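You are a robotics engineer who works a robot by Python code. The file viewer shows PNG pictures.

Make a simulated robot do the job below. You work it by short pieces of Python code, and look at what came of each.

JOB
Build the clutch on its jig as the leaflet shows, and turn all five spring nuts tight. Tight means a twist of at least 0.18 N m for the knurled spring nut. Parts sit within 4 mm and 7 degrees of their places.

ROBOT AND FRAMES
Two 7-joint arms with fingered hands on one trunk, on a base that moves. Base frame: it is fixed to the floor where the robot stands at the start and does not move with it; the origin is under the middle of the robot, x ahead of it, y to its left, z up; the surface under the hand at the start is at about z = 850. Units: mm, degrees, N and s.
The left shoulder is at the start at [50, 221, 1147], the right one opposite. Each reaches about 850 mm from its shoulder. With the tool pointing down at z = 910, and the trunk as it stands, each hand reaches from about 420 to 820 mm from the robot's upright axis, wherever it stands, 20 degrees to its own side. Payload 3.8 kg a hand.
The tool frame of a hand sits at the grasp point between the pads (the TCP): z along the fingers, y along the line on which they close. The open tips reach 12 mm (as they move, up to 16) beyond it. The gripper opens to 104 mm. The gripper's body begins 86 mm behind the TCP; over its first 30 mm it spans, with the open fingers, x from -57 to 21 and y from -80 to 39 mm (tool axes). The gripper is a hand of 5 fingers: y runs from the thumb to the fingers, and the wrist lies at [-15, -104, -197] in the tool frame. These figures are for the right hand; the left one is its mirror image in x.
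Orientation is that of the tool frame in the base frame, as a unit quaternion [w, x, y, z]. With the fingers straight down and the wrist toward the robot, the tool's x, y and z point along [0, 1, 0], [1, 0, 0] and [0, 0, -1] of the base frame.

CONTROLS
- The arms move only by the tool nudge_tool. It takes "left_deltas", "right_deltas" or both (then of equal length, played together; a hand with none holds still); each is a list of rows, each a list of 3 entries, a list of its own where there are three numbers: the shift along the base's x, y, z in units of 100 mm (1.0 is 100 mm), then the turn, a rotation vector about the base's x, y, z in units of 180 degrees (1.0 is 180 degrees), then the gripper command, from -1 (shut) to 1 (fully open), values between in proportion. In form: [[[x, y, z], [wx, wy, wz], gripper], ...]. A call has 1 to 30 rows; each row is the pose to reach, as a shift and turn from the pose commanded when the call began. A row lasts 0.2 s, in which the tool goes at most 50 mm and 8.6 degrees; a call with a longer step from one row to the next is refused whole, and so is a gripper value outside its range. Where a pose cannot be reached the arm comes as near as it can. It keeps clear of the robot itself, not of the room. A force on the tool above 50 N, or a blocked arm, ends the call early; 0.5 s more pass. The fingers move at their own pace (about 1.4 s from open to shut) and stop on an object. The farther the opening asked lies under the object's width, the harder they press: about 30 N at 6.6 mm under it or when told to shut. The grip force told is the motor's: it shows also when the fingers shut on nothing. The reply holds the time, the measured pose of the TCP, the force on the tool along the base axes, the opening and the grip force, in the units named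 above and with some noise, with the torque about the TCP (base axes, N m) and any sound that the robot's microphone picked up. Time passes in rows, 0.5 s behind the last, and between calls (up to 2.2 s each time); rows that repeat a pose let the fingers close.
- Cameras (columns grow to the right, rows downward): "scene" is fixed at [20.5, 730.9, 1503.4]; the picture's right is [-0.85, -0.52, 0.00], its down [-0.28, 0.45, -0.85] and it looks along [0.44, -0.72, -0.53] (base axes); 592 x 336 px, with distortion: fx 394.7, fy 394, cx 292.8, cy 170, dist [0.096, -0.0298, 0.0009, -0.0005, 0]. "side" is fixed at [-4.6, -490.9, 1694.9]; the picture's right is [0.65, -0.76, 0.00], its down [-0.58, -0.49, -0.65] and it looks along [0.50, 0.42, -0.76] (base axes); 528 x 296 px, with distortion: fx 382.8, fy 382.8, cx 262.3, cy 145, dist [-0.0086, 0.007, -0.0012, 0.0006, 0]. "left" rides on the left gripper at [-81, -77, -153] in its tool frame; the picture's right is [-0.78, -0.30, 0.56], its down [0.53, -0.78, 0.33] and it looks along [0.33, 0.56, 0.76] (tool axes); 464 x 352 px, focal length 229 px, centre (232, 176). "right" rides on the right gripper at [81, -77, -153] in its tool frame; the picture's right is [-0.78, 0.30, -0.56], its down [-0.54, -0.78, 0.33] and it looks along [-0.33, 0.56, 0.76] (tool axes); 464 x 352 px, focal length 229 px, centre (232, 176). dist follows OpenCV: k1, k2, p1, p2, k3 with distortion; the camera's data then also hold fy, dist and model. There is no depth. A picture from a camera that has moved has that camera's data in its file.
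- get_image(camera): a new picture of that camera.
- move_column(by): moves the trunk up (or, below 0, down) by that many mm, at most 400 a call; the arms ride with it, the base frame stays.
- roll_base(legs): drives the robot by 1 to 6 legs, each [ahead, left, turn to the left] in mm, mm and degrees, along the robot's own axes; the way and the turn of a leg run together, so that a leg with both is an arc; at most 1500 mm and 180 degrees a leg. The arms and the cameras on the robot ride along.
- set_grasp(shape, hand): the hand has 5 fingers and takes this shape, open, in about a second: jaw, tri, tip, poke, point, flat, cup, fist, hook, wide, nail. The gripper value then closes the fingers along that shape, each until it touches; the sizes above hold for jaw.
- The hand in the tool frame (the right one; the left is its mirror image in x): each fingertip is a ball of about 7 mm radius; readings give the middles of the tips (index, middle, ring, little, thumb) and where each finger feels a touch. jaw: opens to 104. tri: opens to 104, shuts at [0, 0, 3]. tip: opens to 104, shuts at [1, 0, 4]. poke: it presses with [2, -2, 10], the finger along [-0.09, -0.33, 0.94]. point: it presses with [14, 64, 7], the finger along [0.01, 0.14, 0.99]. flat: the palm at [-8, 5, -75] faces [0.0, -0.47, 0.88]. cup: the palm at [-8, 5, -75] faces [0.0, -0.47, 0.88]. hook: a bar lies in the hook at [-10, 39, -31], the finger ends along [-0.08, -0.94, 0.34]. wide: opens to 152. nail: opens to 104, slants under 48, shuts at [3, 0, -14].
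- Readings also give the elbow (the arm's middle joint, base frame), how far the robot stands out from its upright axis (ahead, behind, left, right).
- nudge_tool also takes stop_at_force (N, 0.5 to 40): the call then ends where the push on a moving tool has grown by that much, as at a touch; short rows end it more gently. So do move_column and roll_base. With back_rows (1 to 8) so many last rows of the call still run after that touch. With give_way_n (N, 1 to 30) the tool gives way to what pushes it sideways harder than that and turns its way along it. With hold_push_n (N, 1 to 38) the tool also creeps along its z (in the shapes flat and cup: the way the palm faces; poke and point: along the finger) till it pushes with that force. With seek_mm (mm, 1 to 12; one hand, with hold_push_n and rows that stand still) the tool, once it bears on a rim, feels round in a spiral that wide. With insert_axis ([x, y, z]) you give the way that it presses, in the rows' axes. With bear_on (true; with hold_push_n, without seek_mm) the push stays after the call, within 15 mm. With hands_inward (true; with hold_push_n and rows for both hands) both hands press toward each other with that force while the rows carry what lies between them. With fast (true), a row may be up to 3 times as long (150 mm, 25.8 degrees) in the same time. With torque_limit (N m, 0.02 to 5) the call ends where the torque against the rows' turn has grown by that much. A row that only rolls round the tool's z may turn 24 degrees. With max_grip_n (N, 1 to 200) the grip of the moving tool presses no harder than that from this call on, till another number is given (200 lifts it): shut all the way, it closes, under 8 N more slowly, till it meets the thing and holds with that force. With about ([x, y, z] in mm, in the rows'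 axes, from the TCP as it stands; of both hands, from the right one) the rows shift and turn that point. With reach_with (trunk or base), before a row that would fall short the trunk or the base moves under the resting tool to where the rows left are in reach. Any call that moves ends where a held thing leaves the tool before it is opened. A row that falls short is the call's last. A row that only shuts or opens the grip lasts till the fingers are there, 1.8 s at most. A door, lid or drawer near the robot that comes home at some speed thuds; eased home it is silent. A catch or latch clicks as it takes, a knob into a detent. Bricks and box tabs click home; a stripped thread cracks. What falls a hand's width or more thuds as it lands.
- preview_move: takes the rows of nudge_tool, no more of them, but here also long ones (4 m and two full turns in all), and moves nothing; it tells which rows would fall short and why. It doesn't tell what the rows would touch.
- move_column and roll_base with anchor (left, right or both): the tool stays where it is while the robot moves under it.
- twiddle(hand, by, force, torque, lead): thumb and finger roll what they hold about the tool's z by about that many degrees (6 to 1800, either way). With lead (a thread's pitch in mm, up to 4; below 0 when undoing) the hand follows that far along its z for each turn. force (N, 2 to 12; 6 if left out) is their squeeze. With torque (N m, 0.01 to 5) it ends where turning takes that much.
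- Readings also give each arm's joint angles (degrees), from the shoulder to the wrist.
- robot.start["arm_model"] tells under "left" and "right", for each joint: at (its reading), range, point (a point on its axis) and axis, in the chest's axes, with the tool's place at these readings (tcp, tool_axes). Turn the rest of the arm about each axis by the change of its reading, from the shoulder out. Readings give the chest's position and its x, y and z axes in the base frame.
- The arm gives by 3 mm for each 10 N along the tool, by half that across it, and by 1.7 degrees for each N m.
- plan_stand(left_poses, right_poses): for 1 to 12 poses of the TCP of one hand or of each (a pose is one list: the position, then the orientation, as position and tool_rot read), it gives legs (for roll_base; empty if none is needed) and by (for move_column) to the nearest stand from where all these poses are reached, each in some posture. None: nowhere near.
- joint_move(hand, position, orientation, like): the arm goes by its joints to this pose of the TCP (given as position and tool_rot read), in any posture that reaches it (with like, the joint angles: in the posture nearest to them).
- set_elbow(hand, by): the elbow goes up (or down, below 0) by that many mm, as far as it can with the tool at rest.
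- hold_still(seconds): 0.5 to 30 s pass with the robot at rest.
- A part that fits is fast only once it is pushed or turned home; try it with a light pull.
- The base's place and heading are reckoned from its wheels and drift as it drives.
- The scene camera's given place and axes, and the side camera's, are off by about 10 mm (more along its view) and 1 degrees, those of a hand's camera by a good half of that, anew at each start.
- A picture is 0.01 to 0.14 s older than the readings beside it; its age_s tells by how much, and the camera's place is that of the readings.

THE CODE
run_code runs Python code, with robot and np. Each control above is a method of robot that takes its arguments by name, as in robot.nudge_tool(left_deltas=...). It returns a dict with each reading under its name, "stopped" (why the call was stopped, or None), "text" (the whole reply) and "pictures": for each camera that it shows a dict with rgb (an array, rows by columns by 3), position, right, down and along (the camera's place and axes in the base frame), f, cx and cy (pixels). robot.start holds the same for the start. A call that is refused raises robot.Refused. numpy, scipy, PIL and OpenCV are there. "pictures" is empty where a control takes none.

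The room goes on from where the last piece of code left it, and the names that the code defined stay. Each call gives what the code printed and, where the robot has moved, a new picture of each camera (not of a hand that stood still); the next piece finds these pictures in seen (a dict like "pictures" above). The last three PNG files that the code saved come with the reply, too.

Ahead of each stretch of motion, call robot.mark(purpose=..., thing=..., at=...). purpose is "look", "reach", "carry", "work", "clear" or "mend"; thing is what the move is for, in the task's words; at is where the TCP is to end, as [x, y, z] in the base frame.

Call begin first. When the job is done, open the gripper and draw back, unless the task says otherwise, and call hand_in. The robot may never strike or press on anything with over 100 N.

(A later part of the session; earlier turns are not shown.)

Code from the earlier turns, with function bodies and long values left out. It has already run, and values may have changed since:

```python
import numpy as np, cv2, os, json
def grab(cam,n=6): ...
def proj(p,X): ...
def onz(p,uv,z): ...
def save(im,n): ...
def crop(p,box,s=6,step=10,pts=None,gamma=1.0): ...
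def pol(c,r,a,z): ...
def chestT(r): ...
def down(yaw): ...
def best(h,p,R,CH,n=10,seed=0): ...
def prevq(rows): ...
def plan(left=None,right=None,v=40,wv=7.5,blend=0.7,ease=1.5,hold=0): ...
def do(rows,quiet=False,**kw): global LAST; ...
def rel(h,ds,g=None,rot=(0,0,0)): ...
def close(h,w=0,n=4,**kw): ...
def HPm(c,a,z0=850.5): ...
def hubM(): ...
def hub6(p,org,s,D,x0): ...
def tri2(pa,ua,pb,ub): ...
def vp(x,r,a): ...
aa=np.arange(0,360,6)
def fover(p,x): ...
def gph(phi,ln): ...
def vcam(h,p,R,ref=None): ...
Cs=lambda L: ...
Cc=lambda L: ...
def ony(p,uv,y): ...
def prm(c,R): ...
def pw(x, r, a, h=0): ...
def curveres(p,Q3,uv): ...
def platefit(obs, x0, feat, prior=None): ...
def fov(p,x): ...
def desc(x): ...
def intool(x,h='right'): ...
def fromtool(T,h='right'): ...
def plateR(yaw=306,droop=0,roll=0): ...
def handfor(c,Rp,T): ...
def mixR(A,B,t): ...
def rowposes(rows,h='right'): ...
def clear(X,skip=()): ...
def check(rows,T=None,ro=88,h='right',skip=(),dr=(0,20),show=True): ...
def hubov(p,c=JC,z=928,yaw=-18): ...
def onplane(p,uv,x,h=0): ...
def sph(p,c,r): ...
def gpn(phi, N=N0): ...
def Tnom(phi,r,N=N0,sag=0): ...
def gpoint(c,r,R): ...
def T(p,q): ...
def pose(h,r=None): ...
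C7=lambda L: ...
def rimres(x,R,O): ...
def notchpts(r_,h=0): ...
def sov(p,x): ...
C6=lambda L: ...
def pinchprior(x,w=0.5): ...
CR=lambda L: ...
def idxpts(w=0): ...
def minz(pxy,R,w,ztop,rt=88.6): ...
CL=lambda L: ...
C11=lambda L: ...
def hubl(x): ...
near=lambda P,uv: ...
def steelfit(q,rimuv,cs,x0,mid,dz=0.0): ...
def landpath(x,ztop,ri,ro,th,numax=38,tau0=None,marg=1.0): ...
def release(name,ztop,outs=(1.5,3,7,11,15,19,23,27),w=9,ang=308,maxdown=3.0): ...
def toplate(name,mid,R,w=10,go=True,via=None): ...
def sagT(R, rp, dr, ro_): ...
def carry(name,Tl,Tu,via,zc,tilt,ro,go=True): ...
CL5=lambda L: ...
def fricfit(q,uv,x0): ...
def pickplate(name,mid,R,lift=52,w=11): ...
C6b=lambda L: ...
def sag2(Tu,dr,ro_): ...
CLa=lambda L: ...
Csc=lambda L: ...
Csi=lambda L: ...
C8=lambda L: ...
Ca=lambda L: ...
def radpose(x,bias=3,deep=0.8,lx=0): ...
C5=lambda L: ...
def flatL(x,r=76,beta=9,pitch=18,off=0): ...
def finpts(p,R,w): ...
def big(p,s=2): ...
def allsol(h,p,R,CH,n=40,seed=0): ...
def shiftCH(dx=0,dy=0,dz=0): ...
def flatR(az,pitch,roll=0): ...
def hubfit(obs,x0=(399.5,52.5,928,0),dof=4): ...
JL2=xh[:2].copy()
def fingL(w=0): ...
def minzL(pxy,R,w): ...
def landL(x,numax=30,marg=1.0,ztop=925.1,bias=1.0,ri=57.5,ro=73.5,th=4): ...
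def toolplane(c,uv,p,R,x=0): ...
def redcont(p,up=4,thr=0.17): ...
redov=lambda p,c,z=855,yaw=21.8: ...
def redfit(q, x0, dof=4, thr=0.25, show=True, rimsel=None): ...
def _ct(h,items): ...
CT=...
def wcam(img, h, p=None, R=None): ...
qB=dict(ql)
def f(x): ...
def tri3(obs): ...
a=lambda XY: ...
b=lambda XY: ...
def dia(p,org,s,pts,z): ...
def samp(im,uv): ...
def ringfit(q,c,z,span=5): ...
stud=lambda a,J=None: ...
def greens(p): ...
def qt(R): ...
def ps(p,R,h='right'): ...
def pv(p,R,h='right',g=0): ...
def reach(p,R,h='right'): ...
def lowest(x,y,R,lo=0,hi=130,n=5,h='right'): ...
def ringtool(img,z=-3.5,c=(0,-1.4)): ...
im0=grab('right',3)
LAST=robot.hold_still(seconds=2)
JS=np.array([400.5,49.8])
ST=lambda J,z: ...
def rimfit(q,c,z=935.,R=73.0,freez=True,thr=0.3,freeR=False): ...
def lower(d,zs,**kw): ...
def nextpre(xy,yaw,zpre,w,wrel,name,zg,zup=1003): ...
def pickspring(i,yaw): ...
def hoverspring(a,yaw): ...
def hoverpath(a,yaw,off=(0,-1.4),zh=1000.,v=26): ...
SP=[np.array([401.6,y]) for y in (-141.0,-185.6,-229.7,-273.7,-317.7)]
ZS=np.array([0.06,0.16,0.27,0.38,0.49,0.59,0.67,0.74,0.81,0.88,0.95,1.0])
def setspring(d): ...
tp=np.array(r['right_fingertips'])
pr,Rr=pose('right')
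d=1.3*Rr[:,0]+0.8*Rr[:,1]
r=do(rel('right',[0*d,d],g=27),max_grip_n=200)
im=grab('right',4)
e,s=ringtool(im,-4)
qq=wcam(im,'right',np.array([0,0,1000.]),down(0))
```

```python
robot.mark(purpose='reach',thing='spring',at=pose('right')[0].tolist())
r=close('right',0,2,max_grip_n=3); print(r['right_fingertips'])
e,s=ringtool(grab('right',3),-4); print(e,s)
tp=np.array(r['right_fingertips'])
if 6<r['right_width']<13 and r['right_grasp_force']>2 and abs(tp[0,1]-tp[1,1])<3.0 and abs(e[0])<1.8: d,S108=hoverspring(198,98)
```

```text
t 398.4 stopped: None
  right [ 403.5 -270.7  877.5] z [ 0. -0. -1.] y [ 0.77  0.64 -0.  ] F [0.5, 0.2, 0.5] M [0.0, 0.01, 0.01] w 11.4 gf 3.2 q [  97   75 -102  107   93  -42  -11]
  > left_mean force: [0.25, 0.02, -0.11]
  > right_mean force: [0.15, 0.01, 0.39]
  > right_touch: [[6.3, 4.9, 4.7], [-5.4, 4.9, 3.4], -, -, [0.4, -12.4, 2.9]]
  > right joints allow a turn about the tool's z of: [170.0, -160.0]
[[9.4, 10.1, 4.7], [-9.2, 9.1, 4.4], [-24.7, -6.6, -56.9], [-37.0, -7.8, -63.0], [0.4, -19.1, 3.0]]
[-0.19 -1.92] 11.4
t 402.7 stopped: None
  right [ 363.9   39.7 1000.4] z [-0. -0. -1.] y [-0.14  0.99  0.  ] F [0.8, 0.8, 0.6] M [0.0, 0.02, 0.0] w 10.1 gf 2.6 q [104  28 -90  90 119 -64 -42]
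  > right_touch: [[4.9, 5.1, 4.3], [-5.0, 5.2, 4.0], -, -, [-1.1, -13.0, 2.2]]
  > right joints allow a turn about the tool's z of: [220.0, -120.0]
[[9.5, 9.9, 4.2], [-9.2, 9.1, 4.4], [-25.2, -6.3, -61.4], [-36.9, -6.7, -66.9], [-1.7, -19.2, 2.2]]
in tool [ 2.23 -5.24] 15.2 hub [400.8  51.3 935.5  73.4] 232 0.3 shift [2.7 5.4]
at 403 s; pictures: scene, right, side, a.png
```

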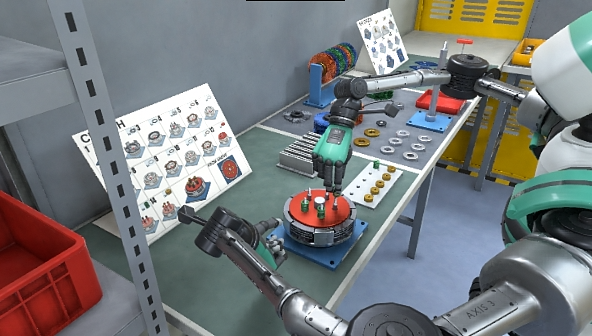

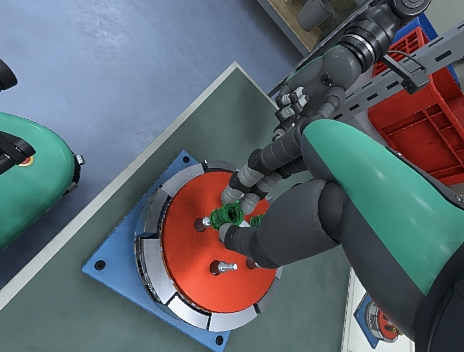

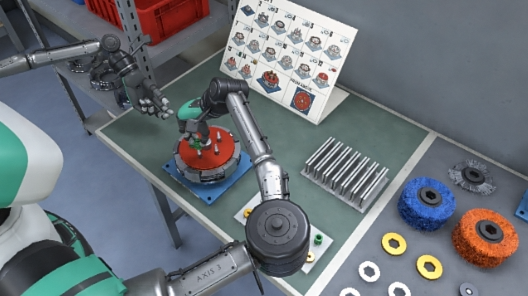

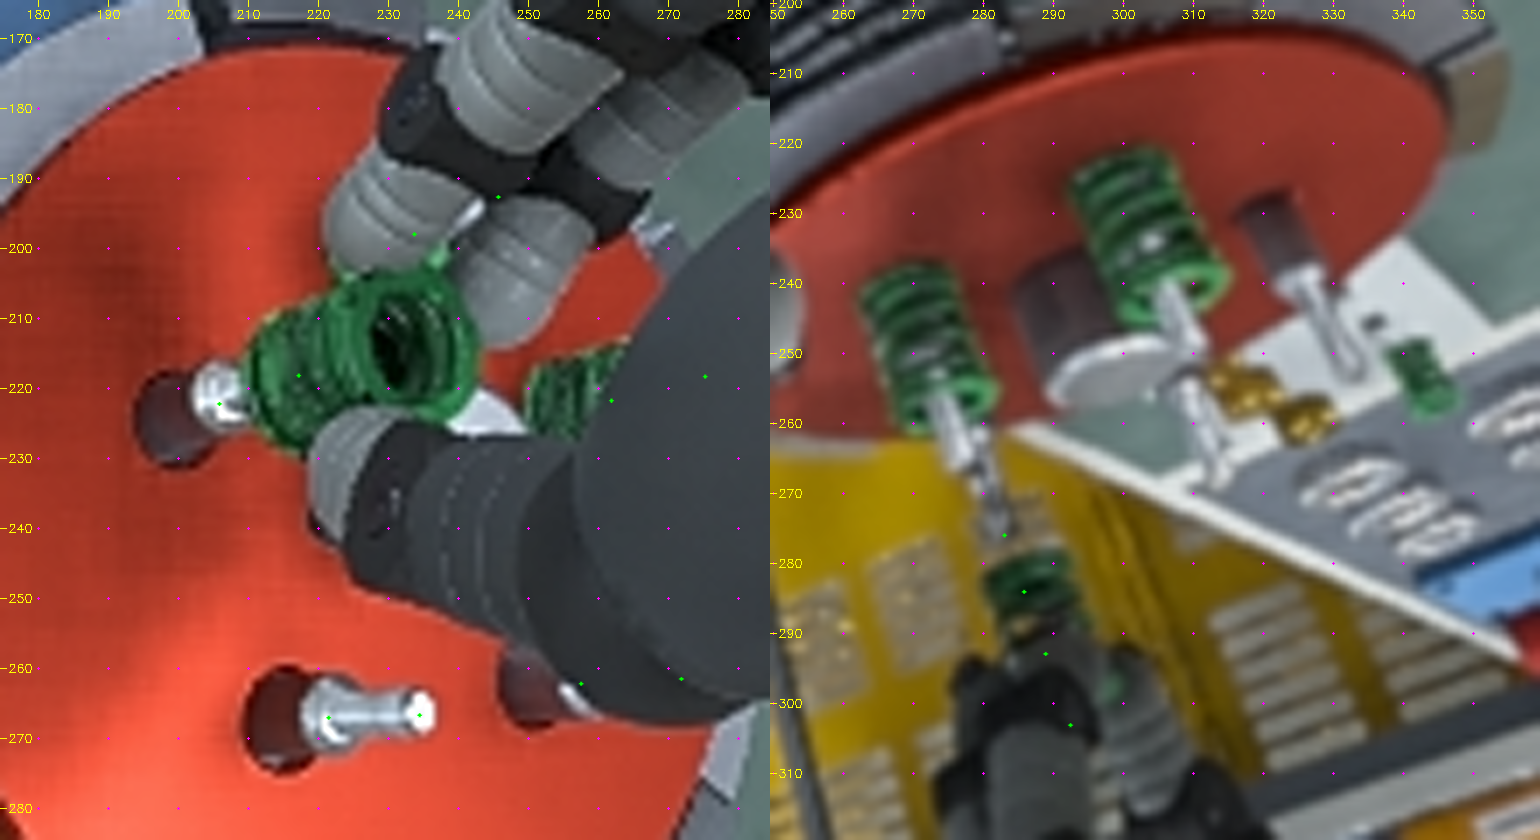

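```python
pr,Rr=pose('right'); r=lower((0.6,1.2),np.array([0.1,0.24,0.38,0.52,0.63,0.72,0.81,0.9,0.96,1.0])*(959.5-pr[2]),stop_at_force=2.5); print(r['right_fingertips'])
S109={c:grab(c,4) for c in ['left','right']}
save(np.hstack([crop(S109['right'],(185,165,275,260),8,10),crop(S109['left'],(245,205,340,300),8,10)]),'a.png')
```

```text
t 405.1 stopped: None
  right [363.7  40.9 960.9] z [-0. -0. -1.] y [-0.14  0.99  0.  ] F [-1.1, 0.6, 1.9] M [0.02, 0.03, 0.01] w 10.4 gf 2.9 q [ 99  28 -92  90 116 -60 -43]
  > right_touch: [[5.9, 4.3, 4.6], [-4.7, 5.9, 3.5], -, -, [-0.3, -13.3, 3.6]]
  > right joints allow a turn about the tool's z of: [210.0, -120.0]
[[9.5, 9.9, 4.2], [-9.2, 9.1, 4.4], [-25.2, -6.3, -61.4], [-36.9, -6.7, -66.9], [-1.7, -19.2, 2.2]]
at 405 s; pictures: scene, right, side, a.png
```

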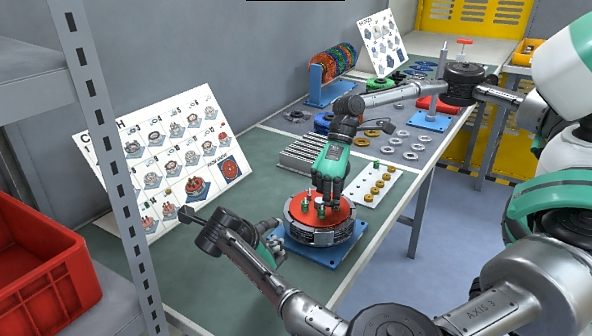

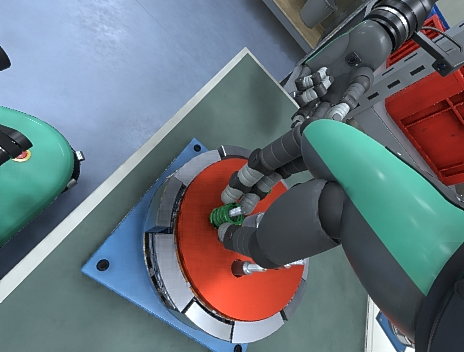

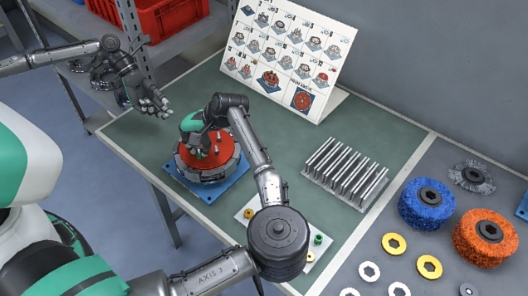

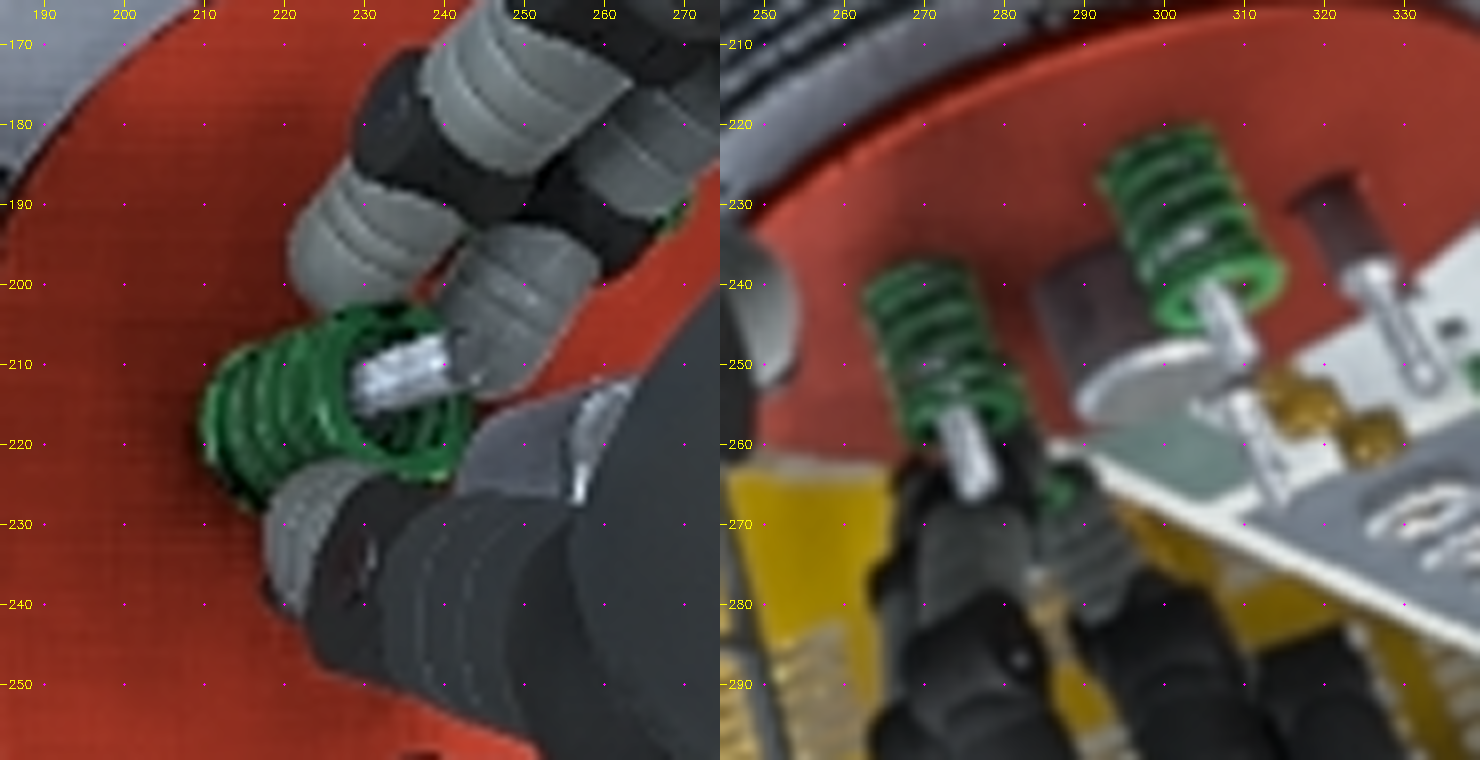

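```python
r=nextpre(SP[4]+2.2*down(45)[:2,1],45,906,37,22,'spring',876.5)
S110={'right':grab('right',6)}; L110=LAST
Rs=down(45); q=wcam(S110['right'],'right'); c,s=ringfit(q,SP[4],882); print('spring',np.round(c,1),s)
if np.linalg.norm(c-SP[4])<4 and s>8:
    pg=np.array([*(c+2.2*Rs[:2,1]+0.2*Rs[:2,0]),876.5])
    r=do(plan(right=[(pg+[0,0,15],Rs,35,10),(pg,Rs,30,7)],blend=0.5,ease=1.3))
    im=grab('right',3); e,s=ringtool(im,-5.5); print('in tool',e,s)
    save(crop(im,(205,175,270,245),10,10,pts=proj(qq,np.vstack([pol([-2.2,-0.2],9.5,aa[::3],1005.5),pol([-2.2,-0.2],9.5,aa[::3],983)]))),'a.png')
save(crop(S110['right'],(0,0,232,352),3,20,gamma=0.7),'b.png')
```

```text
t 410.6 stopped: None
  right [ 401.2 -314.4  903.4] z [-0.01  0.   -1.  ] y [ 0.71  0.71 -0.  ] F [-0.4, -0.2, -0.3] M [-0.03, 0.0, 0.02] w 37.1 gf 0.1 q [ 102   78 -103  102  107  -48  -29]
  > right joints allow a turn about the tool's z of: [180.0, -150.0]
spring [ 399.7 -316.1] 19.3
t 412.1 stopped: None
  right [ 401.4 -315.1  877.8] z [ 0.01 -0.   -1.  ] y [0.71 0.71 0.  ] F [0.1, 1.0, -0.5] M [-0.01, 0.02, -0.01] w 30.7 gf 0.1 q [  99   78 -104  101  106  -44  -31]
  > right joints allow a turn about the tool's z of: [180.0, -150.0]
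in tool [ 0.05 -0.23] 14.0
at 412 s; pictures: scene, right, side, a.png, b.png
```

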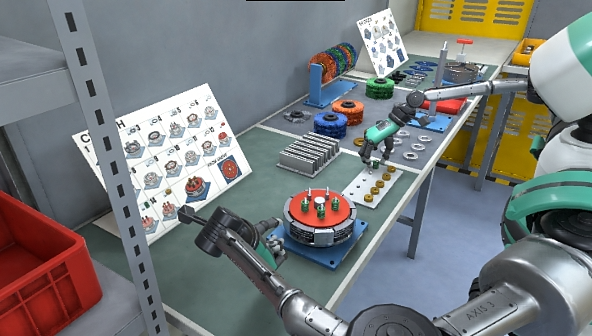

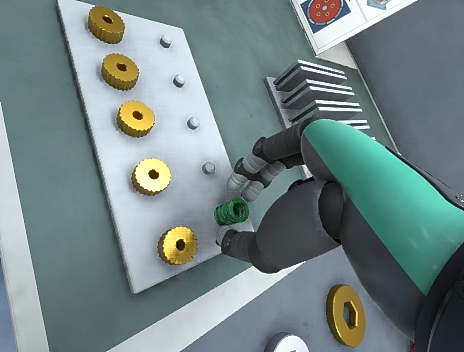

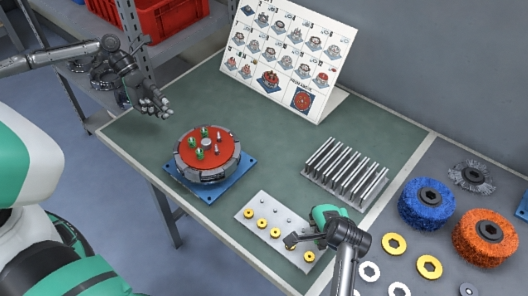

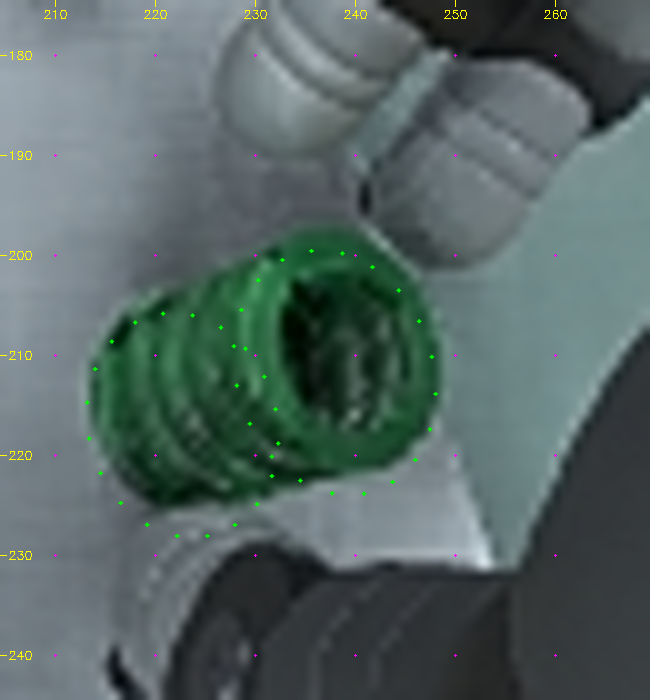

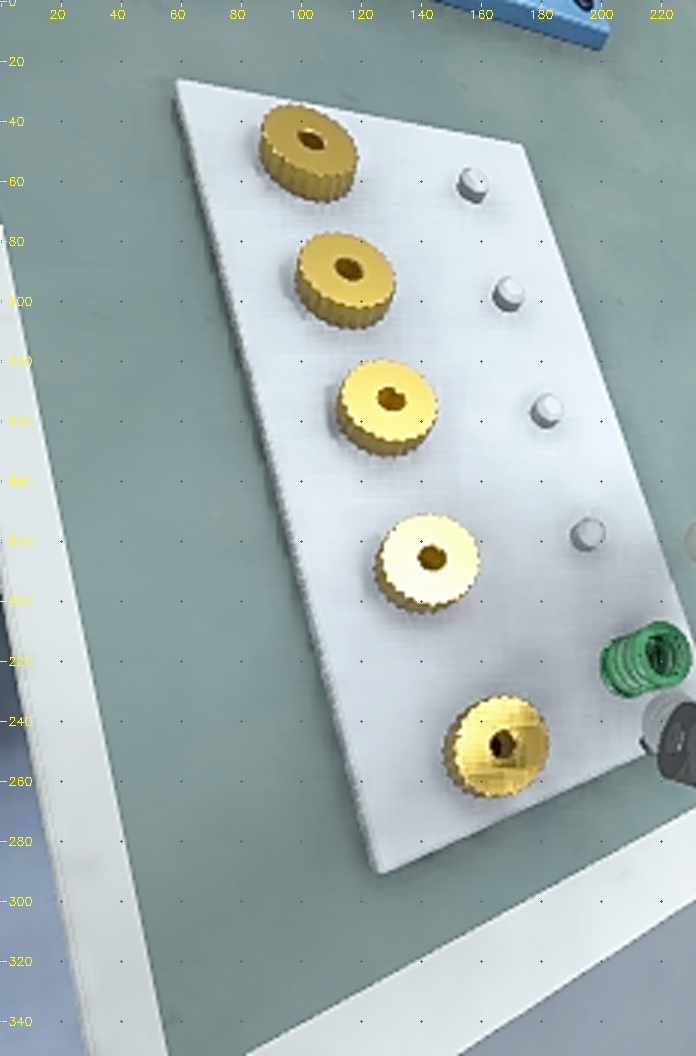

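```python
pr,Rr=pose('right'); d=1.2*Rr[:,1]+[0,0,-0.6]
r=do(rel('right',[d],g=30),quiet=True)
e,s=ringtool(grab('right',3),-5.5); print('in tool',e,s)
if abs(e[0])<1.3:
    r=close('right',0,2,max_grip_n=3); print(r['right_fingertips'])
    im1=grab('right',2); e1,s=ringtool(im1,-5.5); print(e1,s); tp=np.array(r['right_fingertips'])
    if 6<r['right_width']<13 and r['right_grasp_force']>2 and abs(tp[0,1]-tp[1,1])<3.6:
        robot.mark(purpose='carry',thing='spring',at=[*stud(342).tolist(),955])
        r=do(rel('right',[(0,0,2),(0,0,5),(0,0,9),(0,0,14)],g=0)); print(r['right_fingertips'])
        im2=grab('right',2); e2,s=ringtool(im2,-5.5); print(e2,s)
        save(np.hstack([crop(i,(205,175,270,245),8,10) for i in (im1,im2)]),'a.png')
```

```text
in tool [ 0.16 -0.88] 13.8
t 414.0 stopped: None
  right [ 401.7 -314.8  877. ] z [ 0.01 -0.   -1.  ] y [0.71 0.71 0.  ] F [-0.6, -0.2, 0.2] M [-0.03, -0.02, -0.01] w 10.0 gf 3.0 q [  99   77 -104  101  106  -44  -31]
  > left_mean force: [-0.05, -0.09, 0.04]
  > right_mean force: [0.0, -0.07, 0.31]
  > right_touch: [[5.2, 4.4, 4.4], [-5.0, 5.5, 3.9], -, -, [-0.9, -14.1, 3.4]]
  > right joints allow a turn about the tool's z of: [180.0, -150.0]
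[[8.3, 7.3, 4.7], [-8.2, 10.3, 4.1], [-24.8, -7.3, -57.3], [-36.1, -7.5, -63.3], [-0.2, -20.2, 2.7]]
[-1.3  -3.58] 10.6
t 415.2 stopped: None
  right [ 402.4 -313.7  892.4] z [ 0.01 -0.   -1.  ] y [0.71 0.71 0.  ] F [-0.1, 0.2, -0.1] M [0.05, -0.01, 0.05] w 8.6 gf 3.1 q [ 100   78 -103  102  106  -46  -30]
  > right_touch: [[5.0, 3.2, 4.7], [-5.6, 4.9, 4.5], -, -, [-0.8, -14.4, 2.9]]
  > right joints allow a turn about the tool's z of: [180.0, -150.0]
[[8.3, 7.3, 4.7], [-7.6, 9.8, 3.8], [-24.3, -6.8, -59.6], [-35.9, -7.7, -65.6], [-0.2, -20.2, 2.7]]
[-0.82 -3.77] 11.5
at 415 s; pictures: scene, right, side, a.png
```

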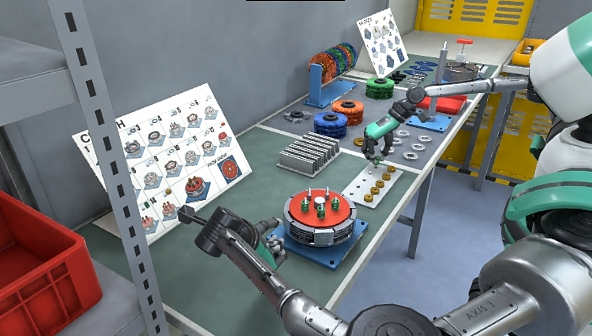

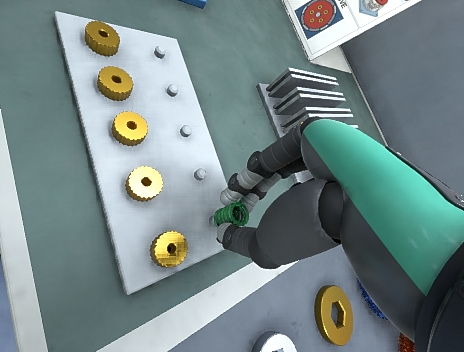

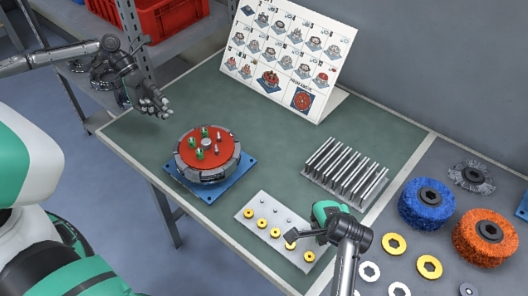

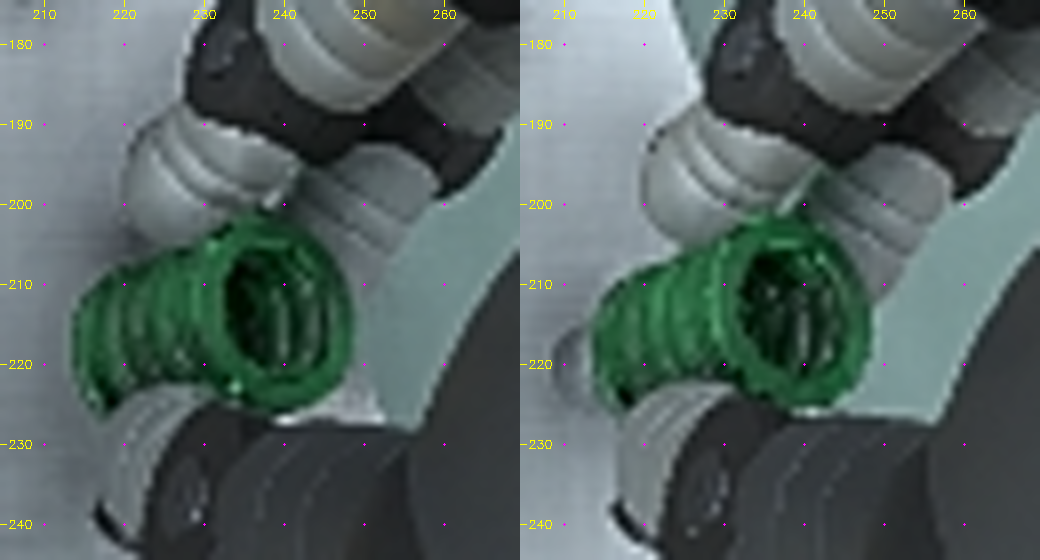

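```python
def hoverspring2(a,yaw,off,zt,first=True):
    pr,Rr=pose('right'); Rd=down(yaw); ph=np.array([*(stud(a)-Rd[:2,:2]@off),999.])
    rows=plan(right=[(pr+[0,16,40],mixR(Rr,Rd,0.1),0),([405,-130,982],mixR(Rr,Rd,0.5),0),([410,-60,1006],mixR(Rr,Rd,0.75),0),(ph+[0,-6,9],Rd,0),(ph,Rd,0,9)],v=26,wv=5.5,blend=0.9,ease=2)
    robot.mark(purpose='carry',thing='spring',at=[*stud(a).tolist(),953]); r=do(rows); print(r['right_fingertips'])
    S={c:grab(c,4) for c in ['left','right']}; q=wcam(S['right'],'right'); ql=dict(qB,rgb=S['left']['rgb']); pr,Rr=pose('right')
    e,s=ringtool(S['right'],zt,off); x,n,m=rimfit(q,JS,R=73.45); J=x[:2]+[0.1,0.1]; d=stud(a,J)-(pr[:2]+Rr[:2,:2]@off); print('in tool',e,s,'hub',np.round(x,1),n,m,'shift',np.round(d,1))
    save(np.hstack([crop(q,(175,165,285,285),7,10,pts=proj(q,np.vstack([ST(J,970.5),ST(J,948.5)]))),crop(ql,(250,200,360,320),7,10,pts=proj(ql,np.array([[*stud(a,JL2),z] for z in (970.5,981,992,1004)])))]),'a.png')
    return d,S
d,S111=hoverspring2(342,50,np.array([-0.8,-3.4]),-5.5)
```

```text
t 419.4 stopped: None
  right [437.7  41.8 998. ] z [ 0. -0. -1.] y [ 0.65  0.76 -0.  ] F [-0.1, 0.1, 0.3] M [0.03, -0.04, 0.0] w 8.6 gf 2.9 q [109  27 -98  91  90 -51  17]
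  > right_touch: [[4.6, 2.8, 4.7], [-5.8, 5.6, 4.7], -, -, [-0.9, -13.5, 2.9]]
  > right joints allow a turn about the tool's z of: [140.0, -80.0]
[[8.3, 7.3, 4.7], [-7.6, 9.8, 3.8], [-24.3, -6.8, -59.6], [-35.9, -7.7, -65.6], [-0.2, -20.2, 2.7]]
in tool [-1.02 -3.54] 17.8 hub [400.6  51.9 934.8  73.4] 340 0.33 shift [0.5 1.8]
at 419 s; pictures: scene, right, side, a.png
```

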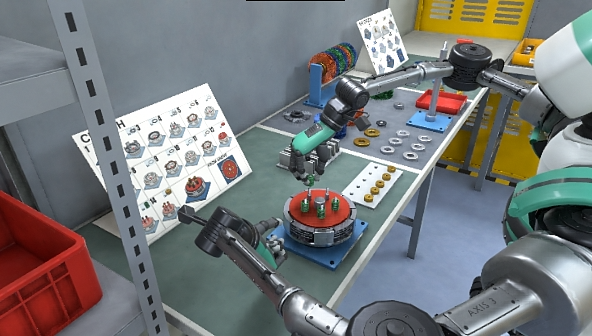

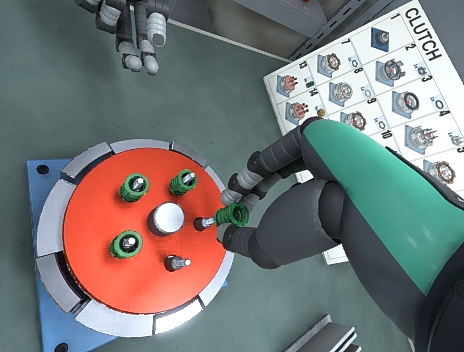

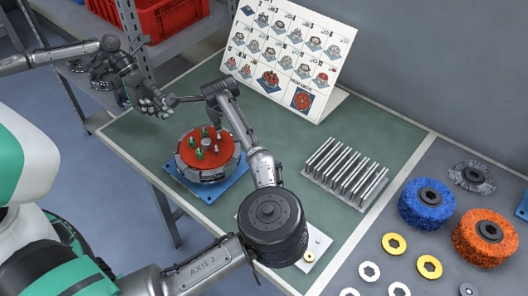

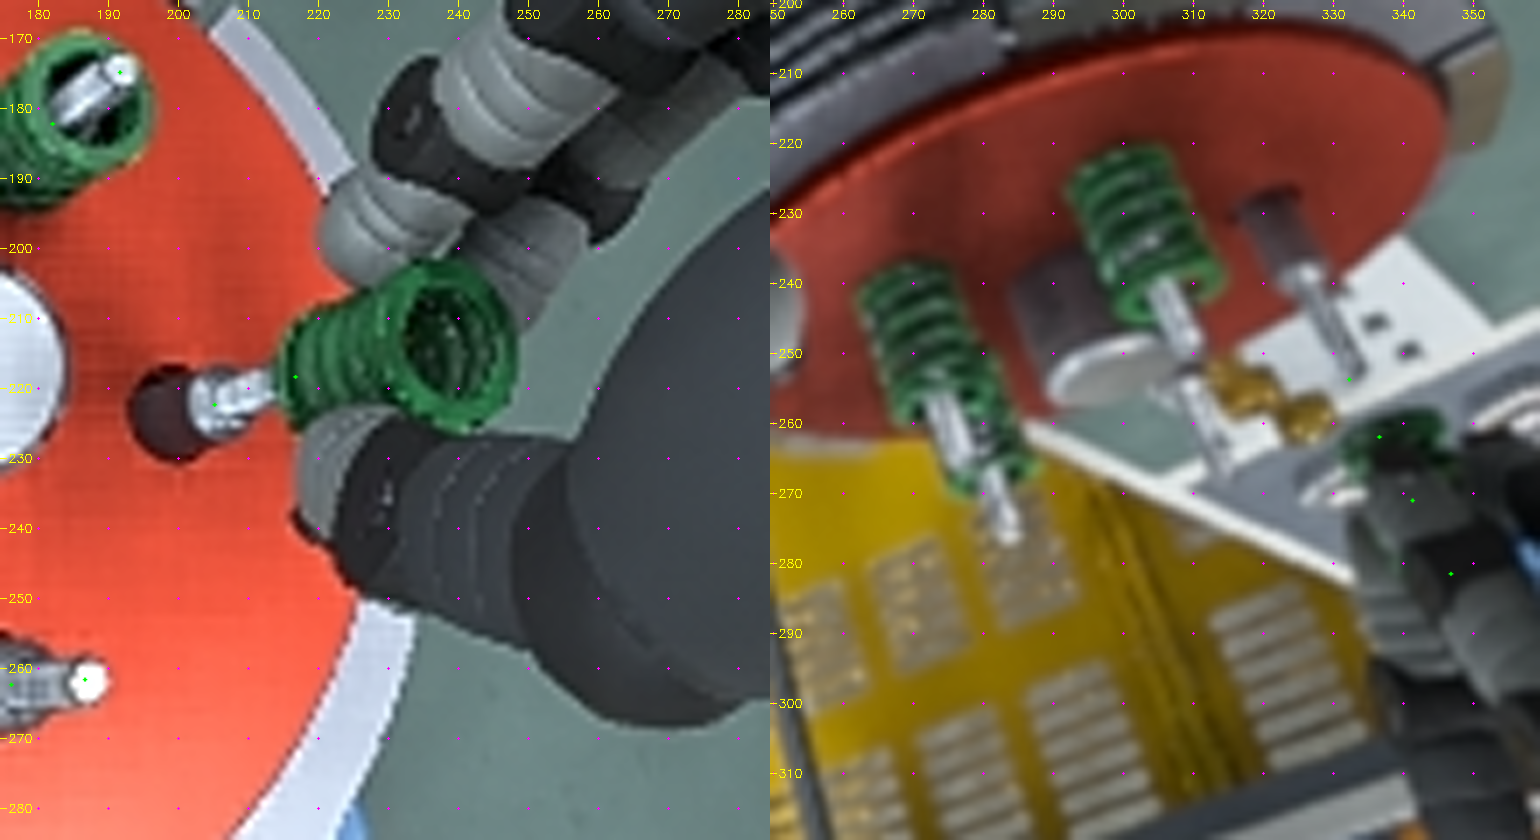

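```python
pr,Rr=pose('right'); r=lower((0.2,1.5),ZS*(952.6-pr[2]),stop_at_force=2.5); print(r['right_fingertips'])
S112={c:grab(c,4) for c in ['left','right']}
save(np.hstack([crop(S112['right'],(185,165,275,260),8,10),crop(S112['left'],(255,200,350,295),8,10)]),'a.png')
q108=wcam(S108['right'],'right',np.array([363.9,39.7,1000.4]),down(98))
save(crop(S108['right'],(0,0,260,330),4,20,gamma=0.8),'b.png')
for uv in ((78,160),(60,130),(0,112),(50,200),(0,250),(27,158)):
    print(uv,[np.round(onz(q108,np.array([uv],float),z)[0,:2]).tolist() for z in (50,200,300)])
```

```text
t 422.7 stopped: stopped in row 12 (right hand): the force on the tool changed by as much as was asked; the commanded pose now lies on the row's line, as far along as the tool got
  right [438.2  42.  954.3] z [ 0. -0. -1.] y [ 0.65  0.76 -0.  ] F [-0.2, -0.4, 1.8] M [-0.01, 0.0, 0.02] w 8.6 gf 3.5 q [ 107   26 -102   92   87  -47   20]
  > right_touch: [[4.8, 3.2, 3.8], [-6.0, 5.0, 3.3], -, -, [0.1, -14.3, 2.9]]
  > right joints allow a turn about the tool's z of: [140.0, -90.0]
  > stopped in row 12 (right hand): the force on the tool changed by as much as was asked; the commanded pose now lies on the row's line, as far along as the tool got
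[[9.5, 7.1, 4.7], [-7.6, 9.8, 3.8], [-24.3, -6.8, -59.6], [-35.9, -7.7, -65.6], [-0.2, -20.2, 2.7]]
(78, 160) [[27.0, 301.0], [64.0, 253.0], [89.0, 221.0]]
(60, 130) [[-111.0, 358.0], [-55.0, 303.0], [-18.0, 266.0]]
(0, 112) [[-284.0, 272.0], [-204.0, 228.0], [-151.0, 199.0]]
(50, 200) [[74.0, 114.0], [105.0, 91.0], [125.0, 77.0]]
(0, 250) [[90.0, -94.0], [119.0, -88.0], [137.0, -84.0]]
(27, 158) [[-95.0, 191.0], [-41.0, 158.0], [-5.0, 136.0]]
at 423 s; pictures: scene, right, side, a.png, b.png
```

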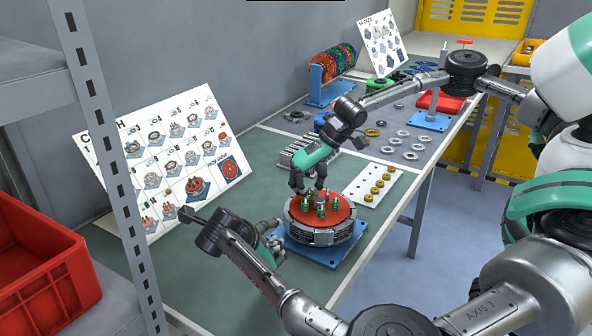

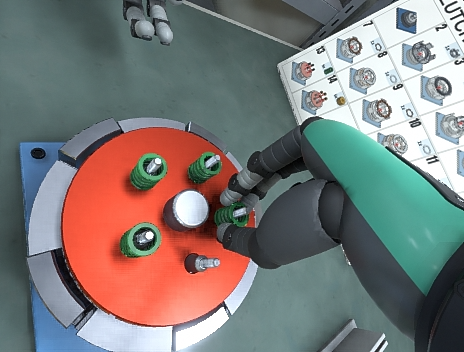

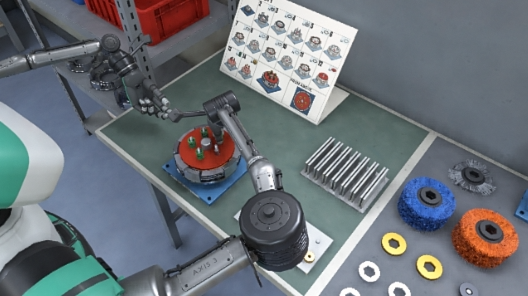

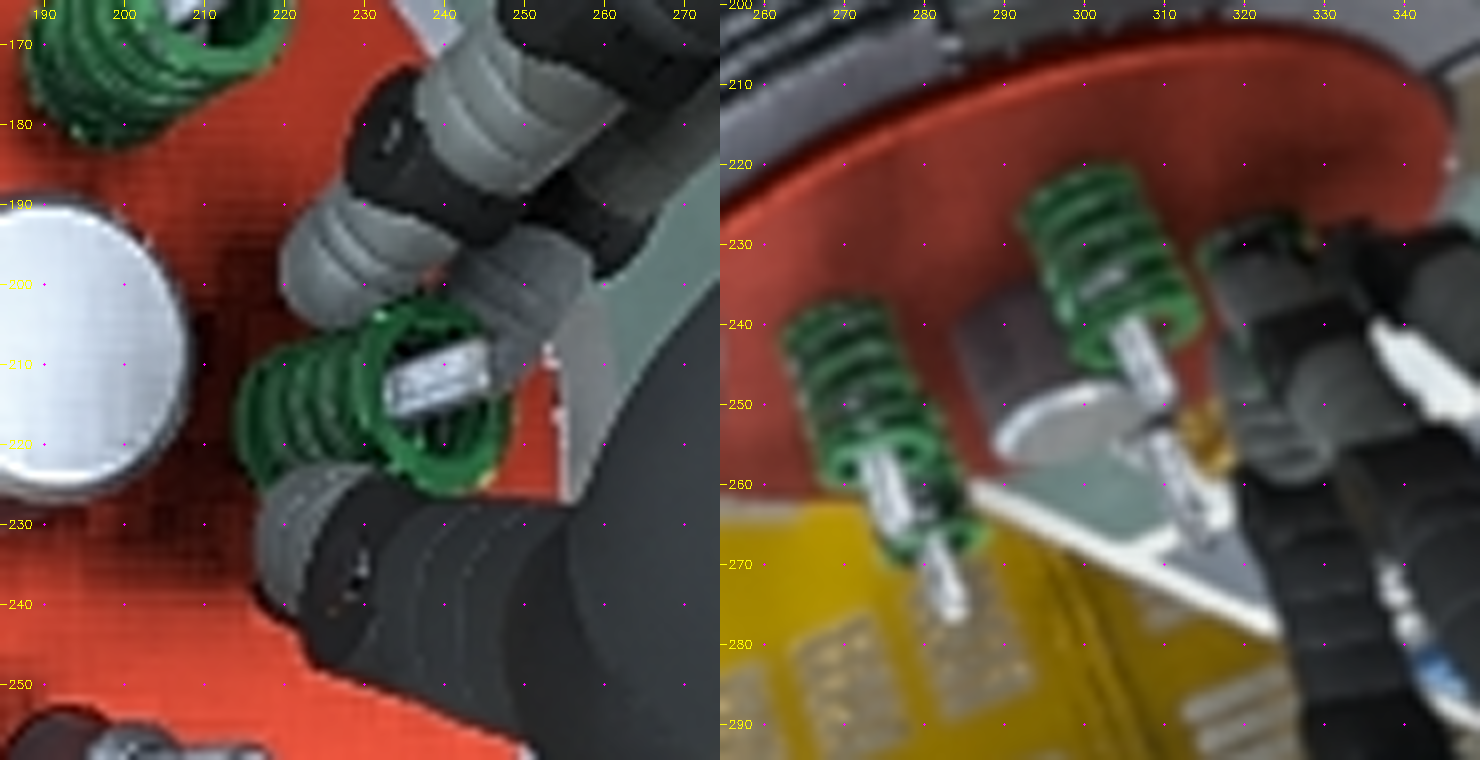

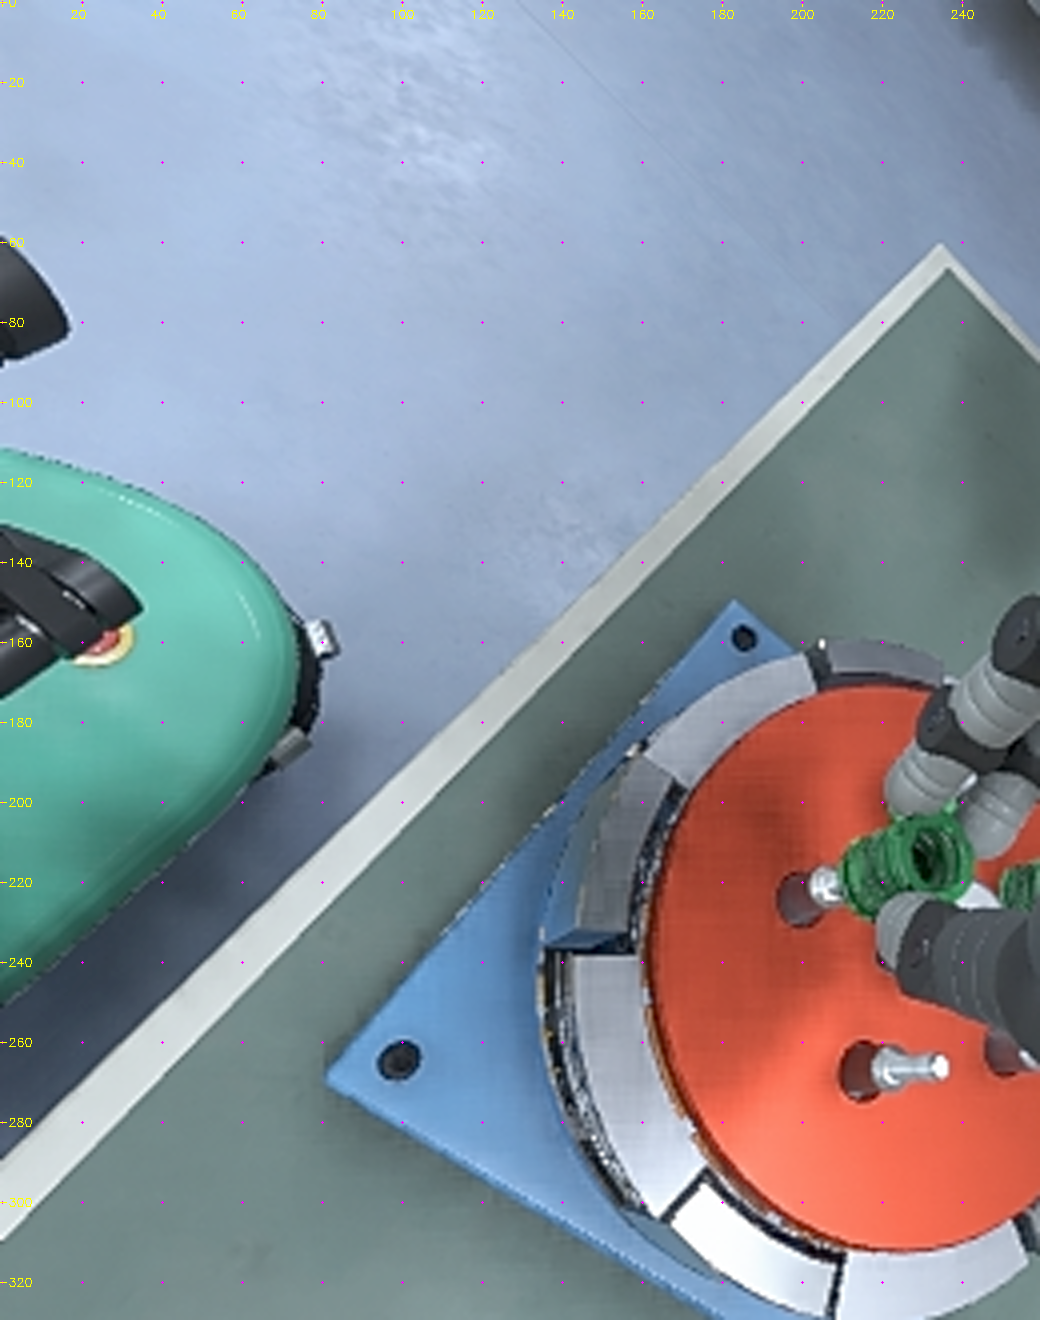

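```python
CH=chestT(LAST)
def toolfor(h,cpos,along,right):
    a=np.array(along,float); a/=np.linalg.norm(a); r_=np.array(right,float); r_-=a*(r_@a); r_/=np.linalg.norm(r_); M=np.array([r_,np.cross(a,r_),a])
    R=M.T@CT[h][1]; return np.array(cpos,float)-R@CT[h][0],R
for cpos in ((230,-400,1130),(250,-330,1130)):
  for along in ((0,0,-1),(0.15,0,-1),(0.1,0.15,-1)):
    for az in (0,30,60,-30):
        p,R=toolfor('right',cpos,along,[np.cos(np.radians(az)),np.sin(np.radians(az)),0]); b=best('right',p,R,CH,8)
        c=wcam(S112['right'],'right',p,R)
        print(cpos,along,az,np.round(p),'z',np.round(R[:,2],2),round(b[0]),np.round(b[2][3]),np.round(proj(c,np.array([[140,-220,0],[100,-700,0],[-300,-500,0],[400,-400,0]]))).astype(int).tolist())
```

```text
(230, -400, 1130) (0, 0, -1) 0 [ 230. -435.  943.] z [-0.56 -0.33 -0.76] 6 [  -4. -510. 1160.] [[216, 135], [207, 233], [127, 191], [269, 172]]
(230, -400, 1130) (0, 0, -1) 30 [ 247. -430.  943.] z [-0.32 -0.57 -0.76] 8 [  23. -504. 1149.] [[237, 131], [181, 211], [131, 135], [264, 190]]
(230, -400, 1130) (0, 0, -1) 60 [ 260. -417.  943.] z [ 0.01 -0.65 -0.76] 16 [  35. -495. 1202.] [[257, 138], [168, 179], [163, 88], [251, 202]]
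(230, -400, 1130) (0, 0, -1) -30 [ 213. -430.  943.] z [-0.65 -0.01 -0.76] 18 [ -49. -514. 1135.] [[200, 149], [241, 238], [151, 242], [264, 155]]
(230, -400, 1130) (0.15, 0, -1) 0 [ 258. -435.  945.] z [-0.44 -0.33 -0.84] 23 [  -8. -510. 1170.] [[181, 134], [172, 234], [82, 193], [234, 172]]
(230, -400, 1130) (0.15, 0, -1) 30 [ 275. -430.  948.] z [-0.2  -0.57 -0.8 ] 10 [  20. -503. 1174.] [[207, 112], [149, 194], [92, 113], [234, 172]]
(230, -400, 1130) (0.15, 0, -1) 60 [ 287. -417.  950.] z [ 0.13 -0.65 -0.75] 25 [  31. -492. 1222.] [[241, 107], [149, 149], [140, 49], [234, 172]]
(230, -400, 1130) (0.15, 0, -1) -30 [ 241. -430.  943.] z [-0.53 -0.01 -0.85] 22 [ -51. -513. 1121.] [[169, 166], [212, 257], [114, 266], [234, 172]]
(230, -400, 1130) (0.1, 0.15, -1) 0 [ 249. -407.  941.] z [-0.48 -0.21 -0.85] 25 [  -6. -509. 1178.] [[193, 170], [183, 272], [95, 229], [246, 206]]
(230, -400, 1130) (0.1, 0.15, -1) 30 [ 266. -402.  944.] z [-0.24 -0.44 -0.86] 23 [  22. -501. 1195.] [[200, 149], [139, 233], [85, 152], [227, 207]]
(230, -400, 1130) (0.1, 0.15, -1) 60 [ 278. -390.  947.] z [ 0.09 -0.53 -0.84] 26 [  30. -492. 1223.] [[216, 135], [121, 176], [115, 78], [210, 199]]
(230, -400, 1130) (0.1, 0.15, -1) -30 [ 231. -402.  940.] z [-0.57  0.11 -0.81] 21 [ -49. -511. 1106.] [[197, 190], [239, 285], [142, 290], [261, 196]]
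(250, -330, 1130) (0, 0, -1) 0 [ 250. -365.  943.] z [-0.56 -0.33 -0.76] 32 [  40. -482. 1244.] [[212, 149], [203, 247], [123, 205], [265, 186]]
(250, -330, 1130) (0, 0, -1) 30 [ 267. -360.  943.] z [-0.32 -0.57 -0.76] 20 [  78. -447. 1281.] [[226, 141], [170, 221], [121, 145], [253, 200]]
(250, -330, 1130) (0, 0, -1) 60 [ 280. -347.  943.] z [ 0.01 -0.65 -0.76] 10 [  94. -413. 1313.] [[243, 141], [154, 183], [149, 92], [237, 206]]
(250, -330, 1130) (0, 0, -1) -30 [ 233. -360.  943.] z [-0.65 -0.01 -0.76] 30 [ -17. -511. 1179.] [[204, 164], [245, 252], [155, 257], [268, 169]]
(250, -330, 1130) (0.15, 0, -1) 0 [ 278. -365.  945.] z [-0.44 -0.33 -0.84] 30 [  36. -478. 1259.] [[177, 149], [168, 249], [77, 208], [230, 186]]
(250, -330, 1130) (0.15, 0, -1) 30 [ 295. -360.  948.] z [-0.2  -0.57 -0.8 ] 18 [  72. -443. 1292.] [[196, 123], [138, 205], [80, 124], [224, 182]]
(250, -330, 1130) (0.15, 0, -1) 60 [ 307. -347.  950.] z [ 0.13 -0.65 -0.75] 4 [  82. -477. 1113.] [[226, 110], [134, 152], [124, 52], [220, 176]]
(250, -330, 1130) (0.15, 0, -1) -30 [ 261. -360.  943.] z [-0.53 -0.01 -0.85] 24 [ -20. -510. 1111.] [[173, 181], [215, 272], [117, 282], [238, 186]]
(250, -330, 1130) (0.1, 0.15, -1) 0 [ 269. -337.  941.] z [-0.48 -0.21 -0.85] 7 [  35. -484. 1058.] [[189, 184], [178, 288], [89, 245], [242, 221]]
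(250, -330, 1130) (0.1, 0.15, -1) 30 [ 286. -332.  944.] z [-0.24 -0.44 -0.86] 13 [  63. -487. 1124.] [[189, 159], [127, 244], [72, 162], [217, 218]]
(250, -330, 1130) (0.1, 0.15, -1) 60 [ 298. -320.  947.] z [ 0.09 -0.53 -0.84] 8 [  81. -478. 1117.] [[201, 138], [105, 180], [98, 81], [196, 203]]
(250, -330, 1130) (0.1, 0.15, -1) -30 [ 251. -332.  940.] z [-0.57  0.11 -0.81] 15 [ -13. -493. 1050.] [[200, 205], [243, 301], [144, 307], [265, 210]]
at 423 s; pictures: none, as the robot has not moved
```

```python
pr,Rr=pose('right'); robot.mark(purpose='clear',thing='spring',at=[pr[0],pr[1],995])
r=do(rel('right',[(0,0,0.3)],g=22),quiet=True,max_grip_n=200)
pr,Rr=pose('right'); p,R=toolfor('right',(240,-370,1150),(0.08,0,-1),[1,0,0])
rows=plan(right=[([pr[0],pr[1],990],Rr,22,15),([425,0,1008],Rr,22,28),([340,-220,1000],mixR(Rr,R,0.55),22),(p,R,22)],v=40,wv=7.5,blend=0.8,ease=2); prevq(rows)
robot.mark(purpose='look',thing='fallen spring',at=p.tolist()); r=do(rows)
S113={c:grab(c,8) for c in ['right']}; L113=LAST; q=wcam(S113['right'],'right'); print(greens(q))
save(crop(q,(0,0,464,352),3,40,gamma=0.8),'a.png')
```

```text
[18] ['every row is in reach']
t 428.4 stopped: None
  right [ 255.4 -404.3  963.3] z [-0.49 -0.33 -0.8 ] y [ 0.33  0.78 -0.53] F [-0.6, -0.4, -0.3] M [-0.01, 0.01, 0.0] w 22.7 gf 0.0 q [ 110   82 -100  101  107  -98  -36]
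  > right joints allow a turn about the tool's z of: [100.0, -70.0]
[]
at 428 s; pictures: scene, right, side, a.png
```

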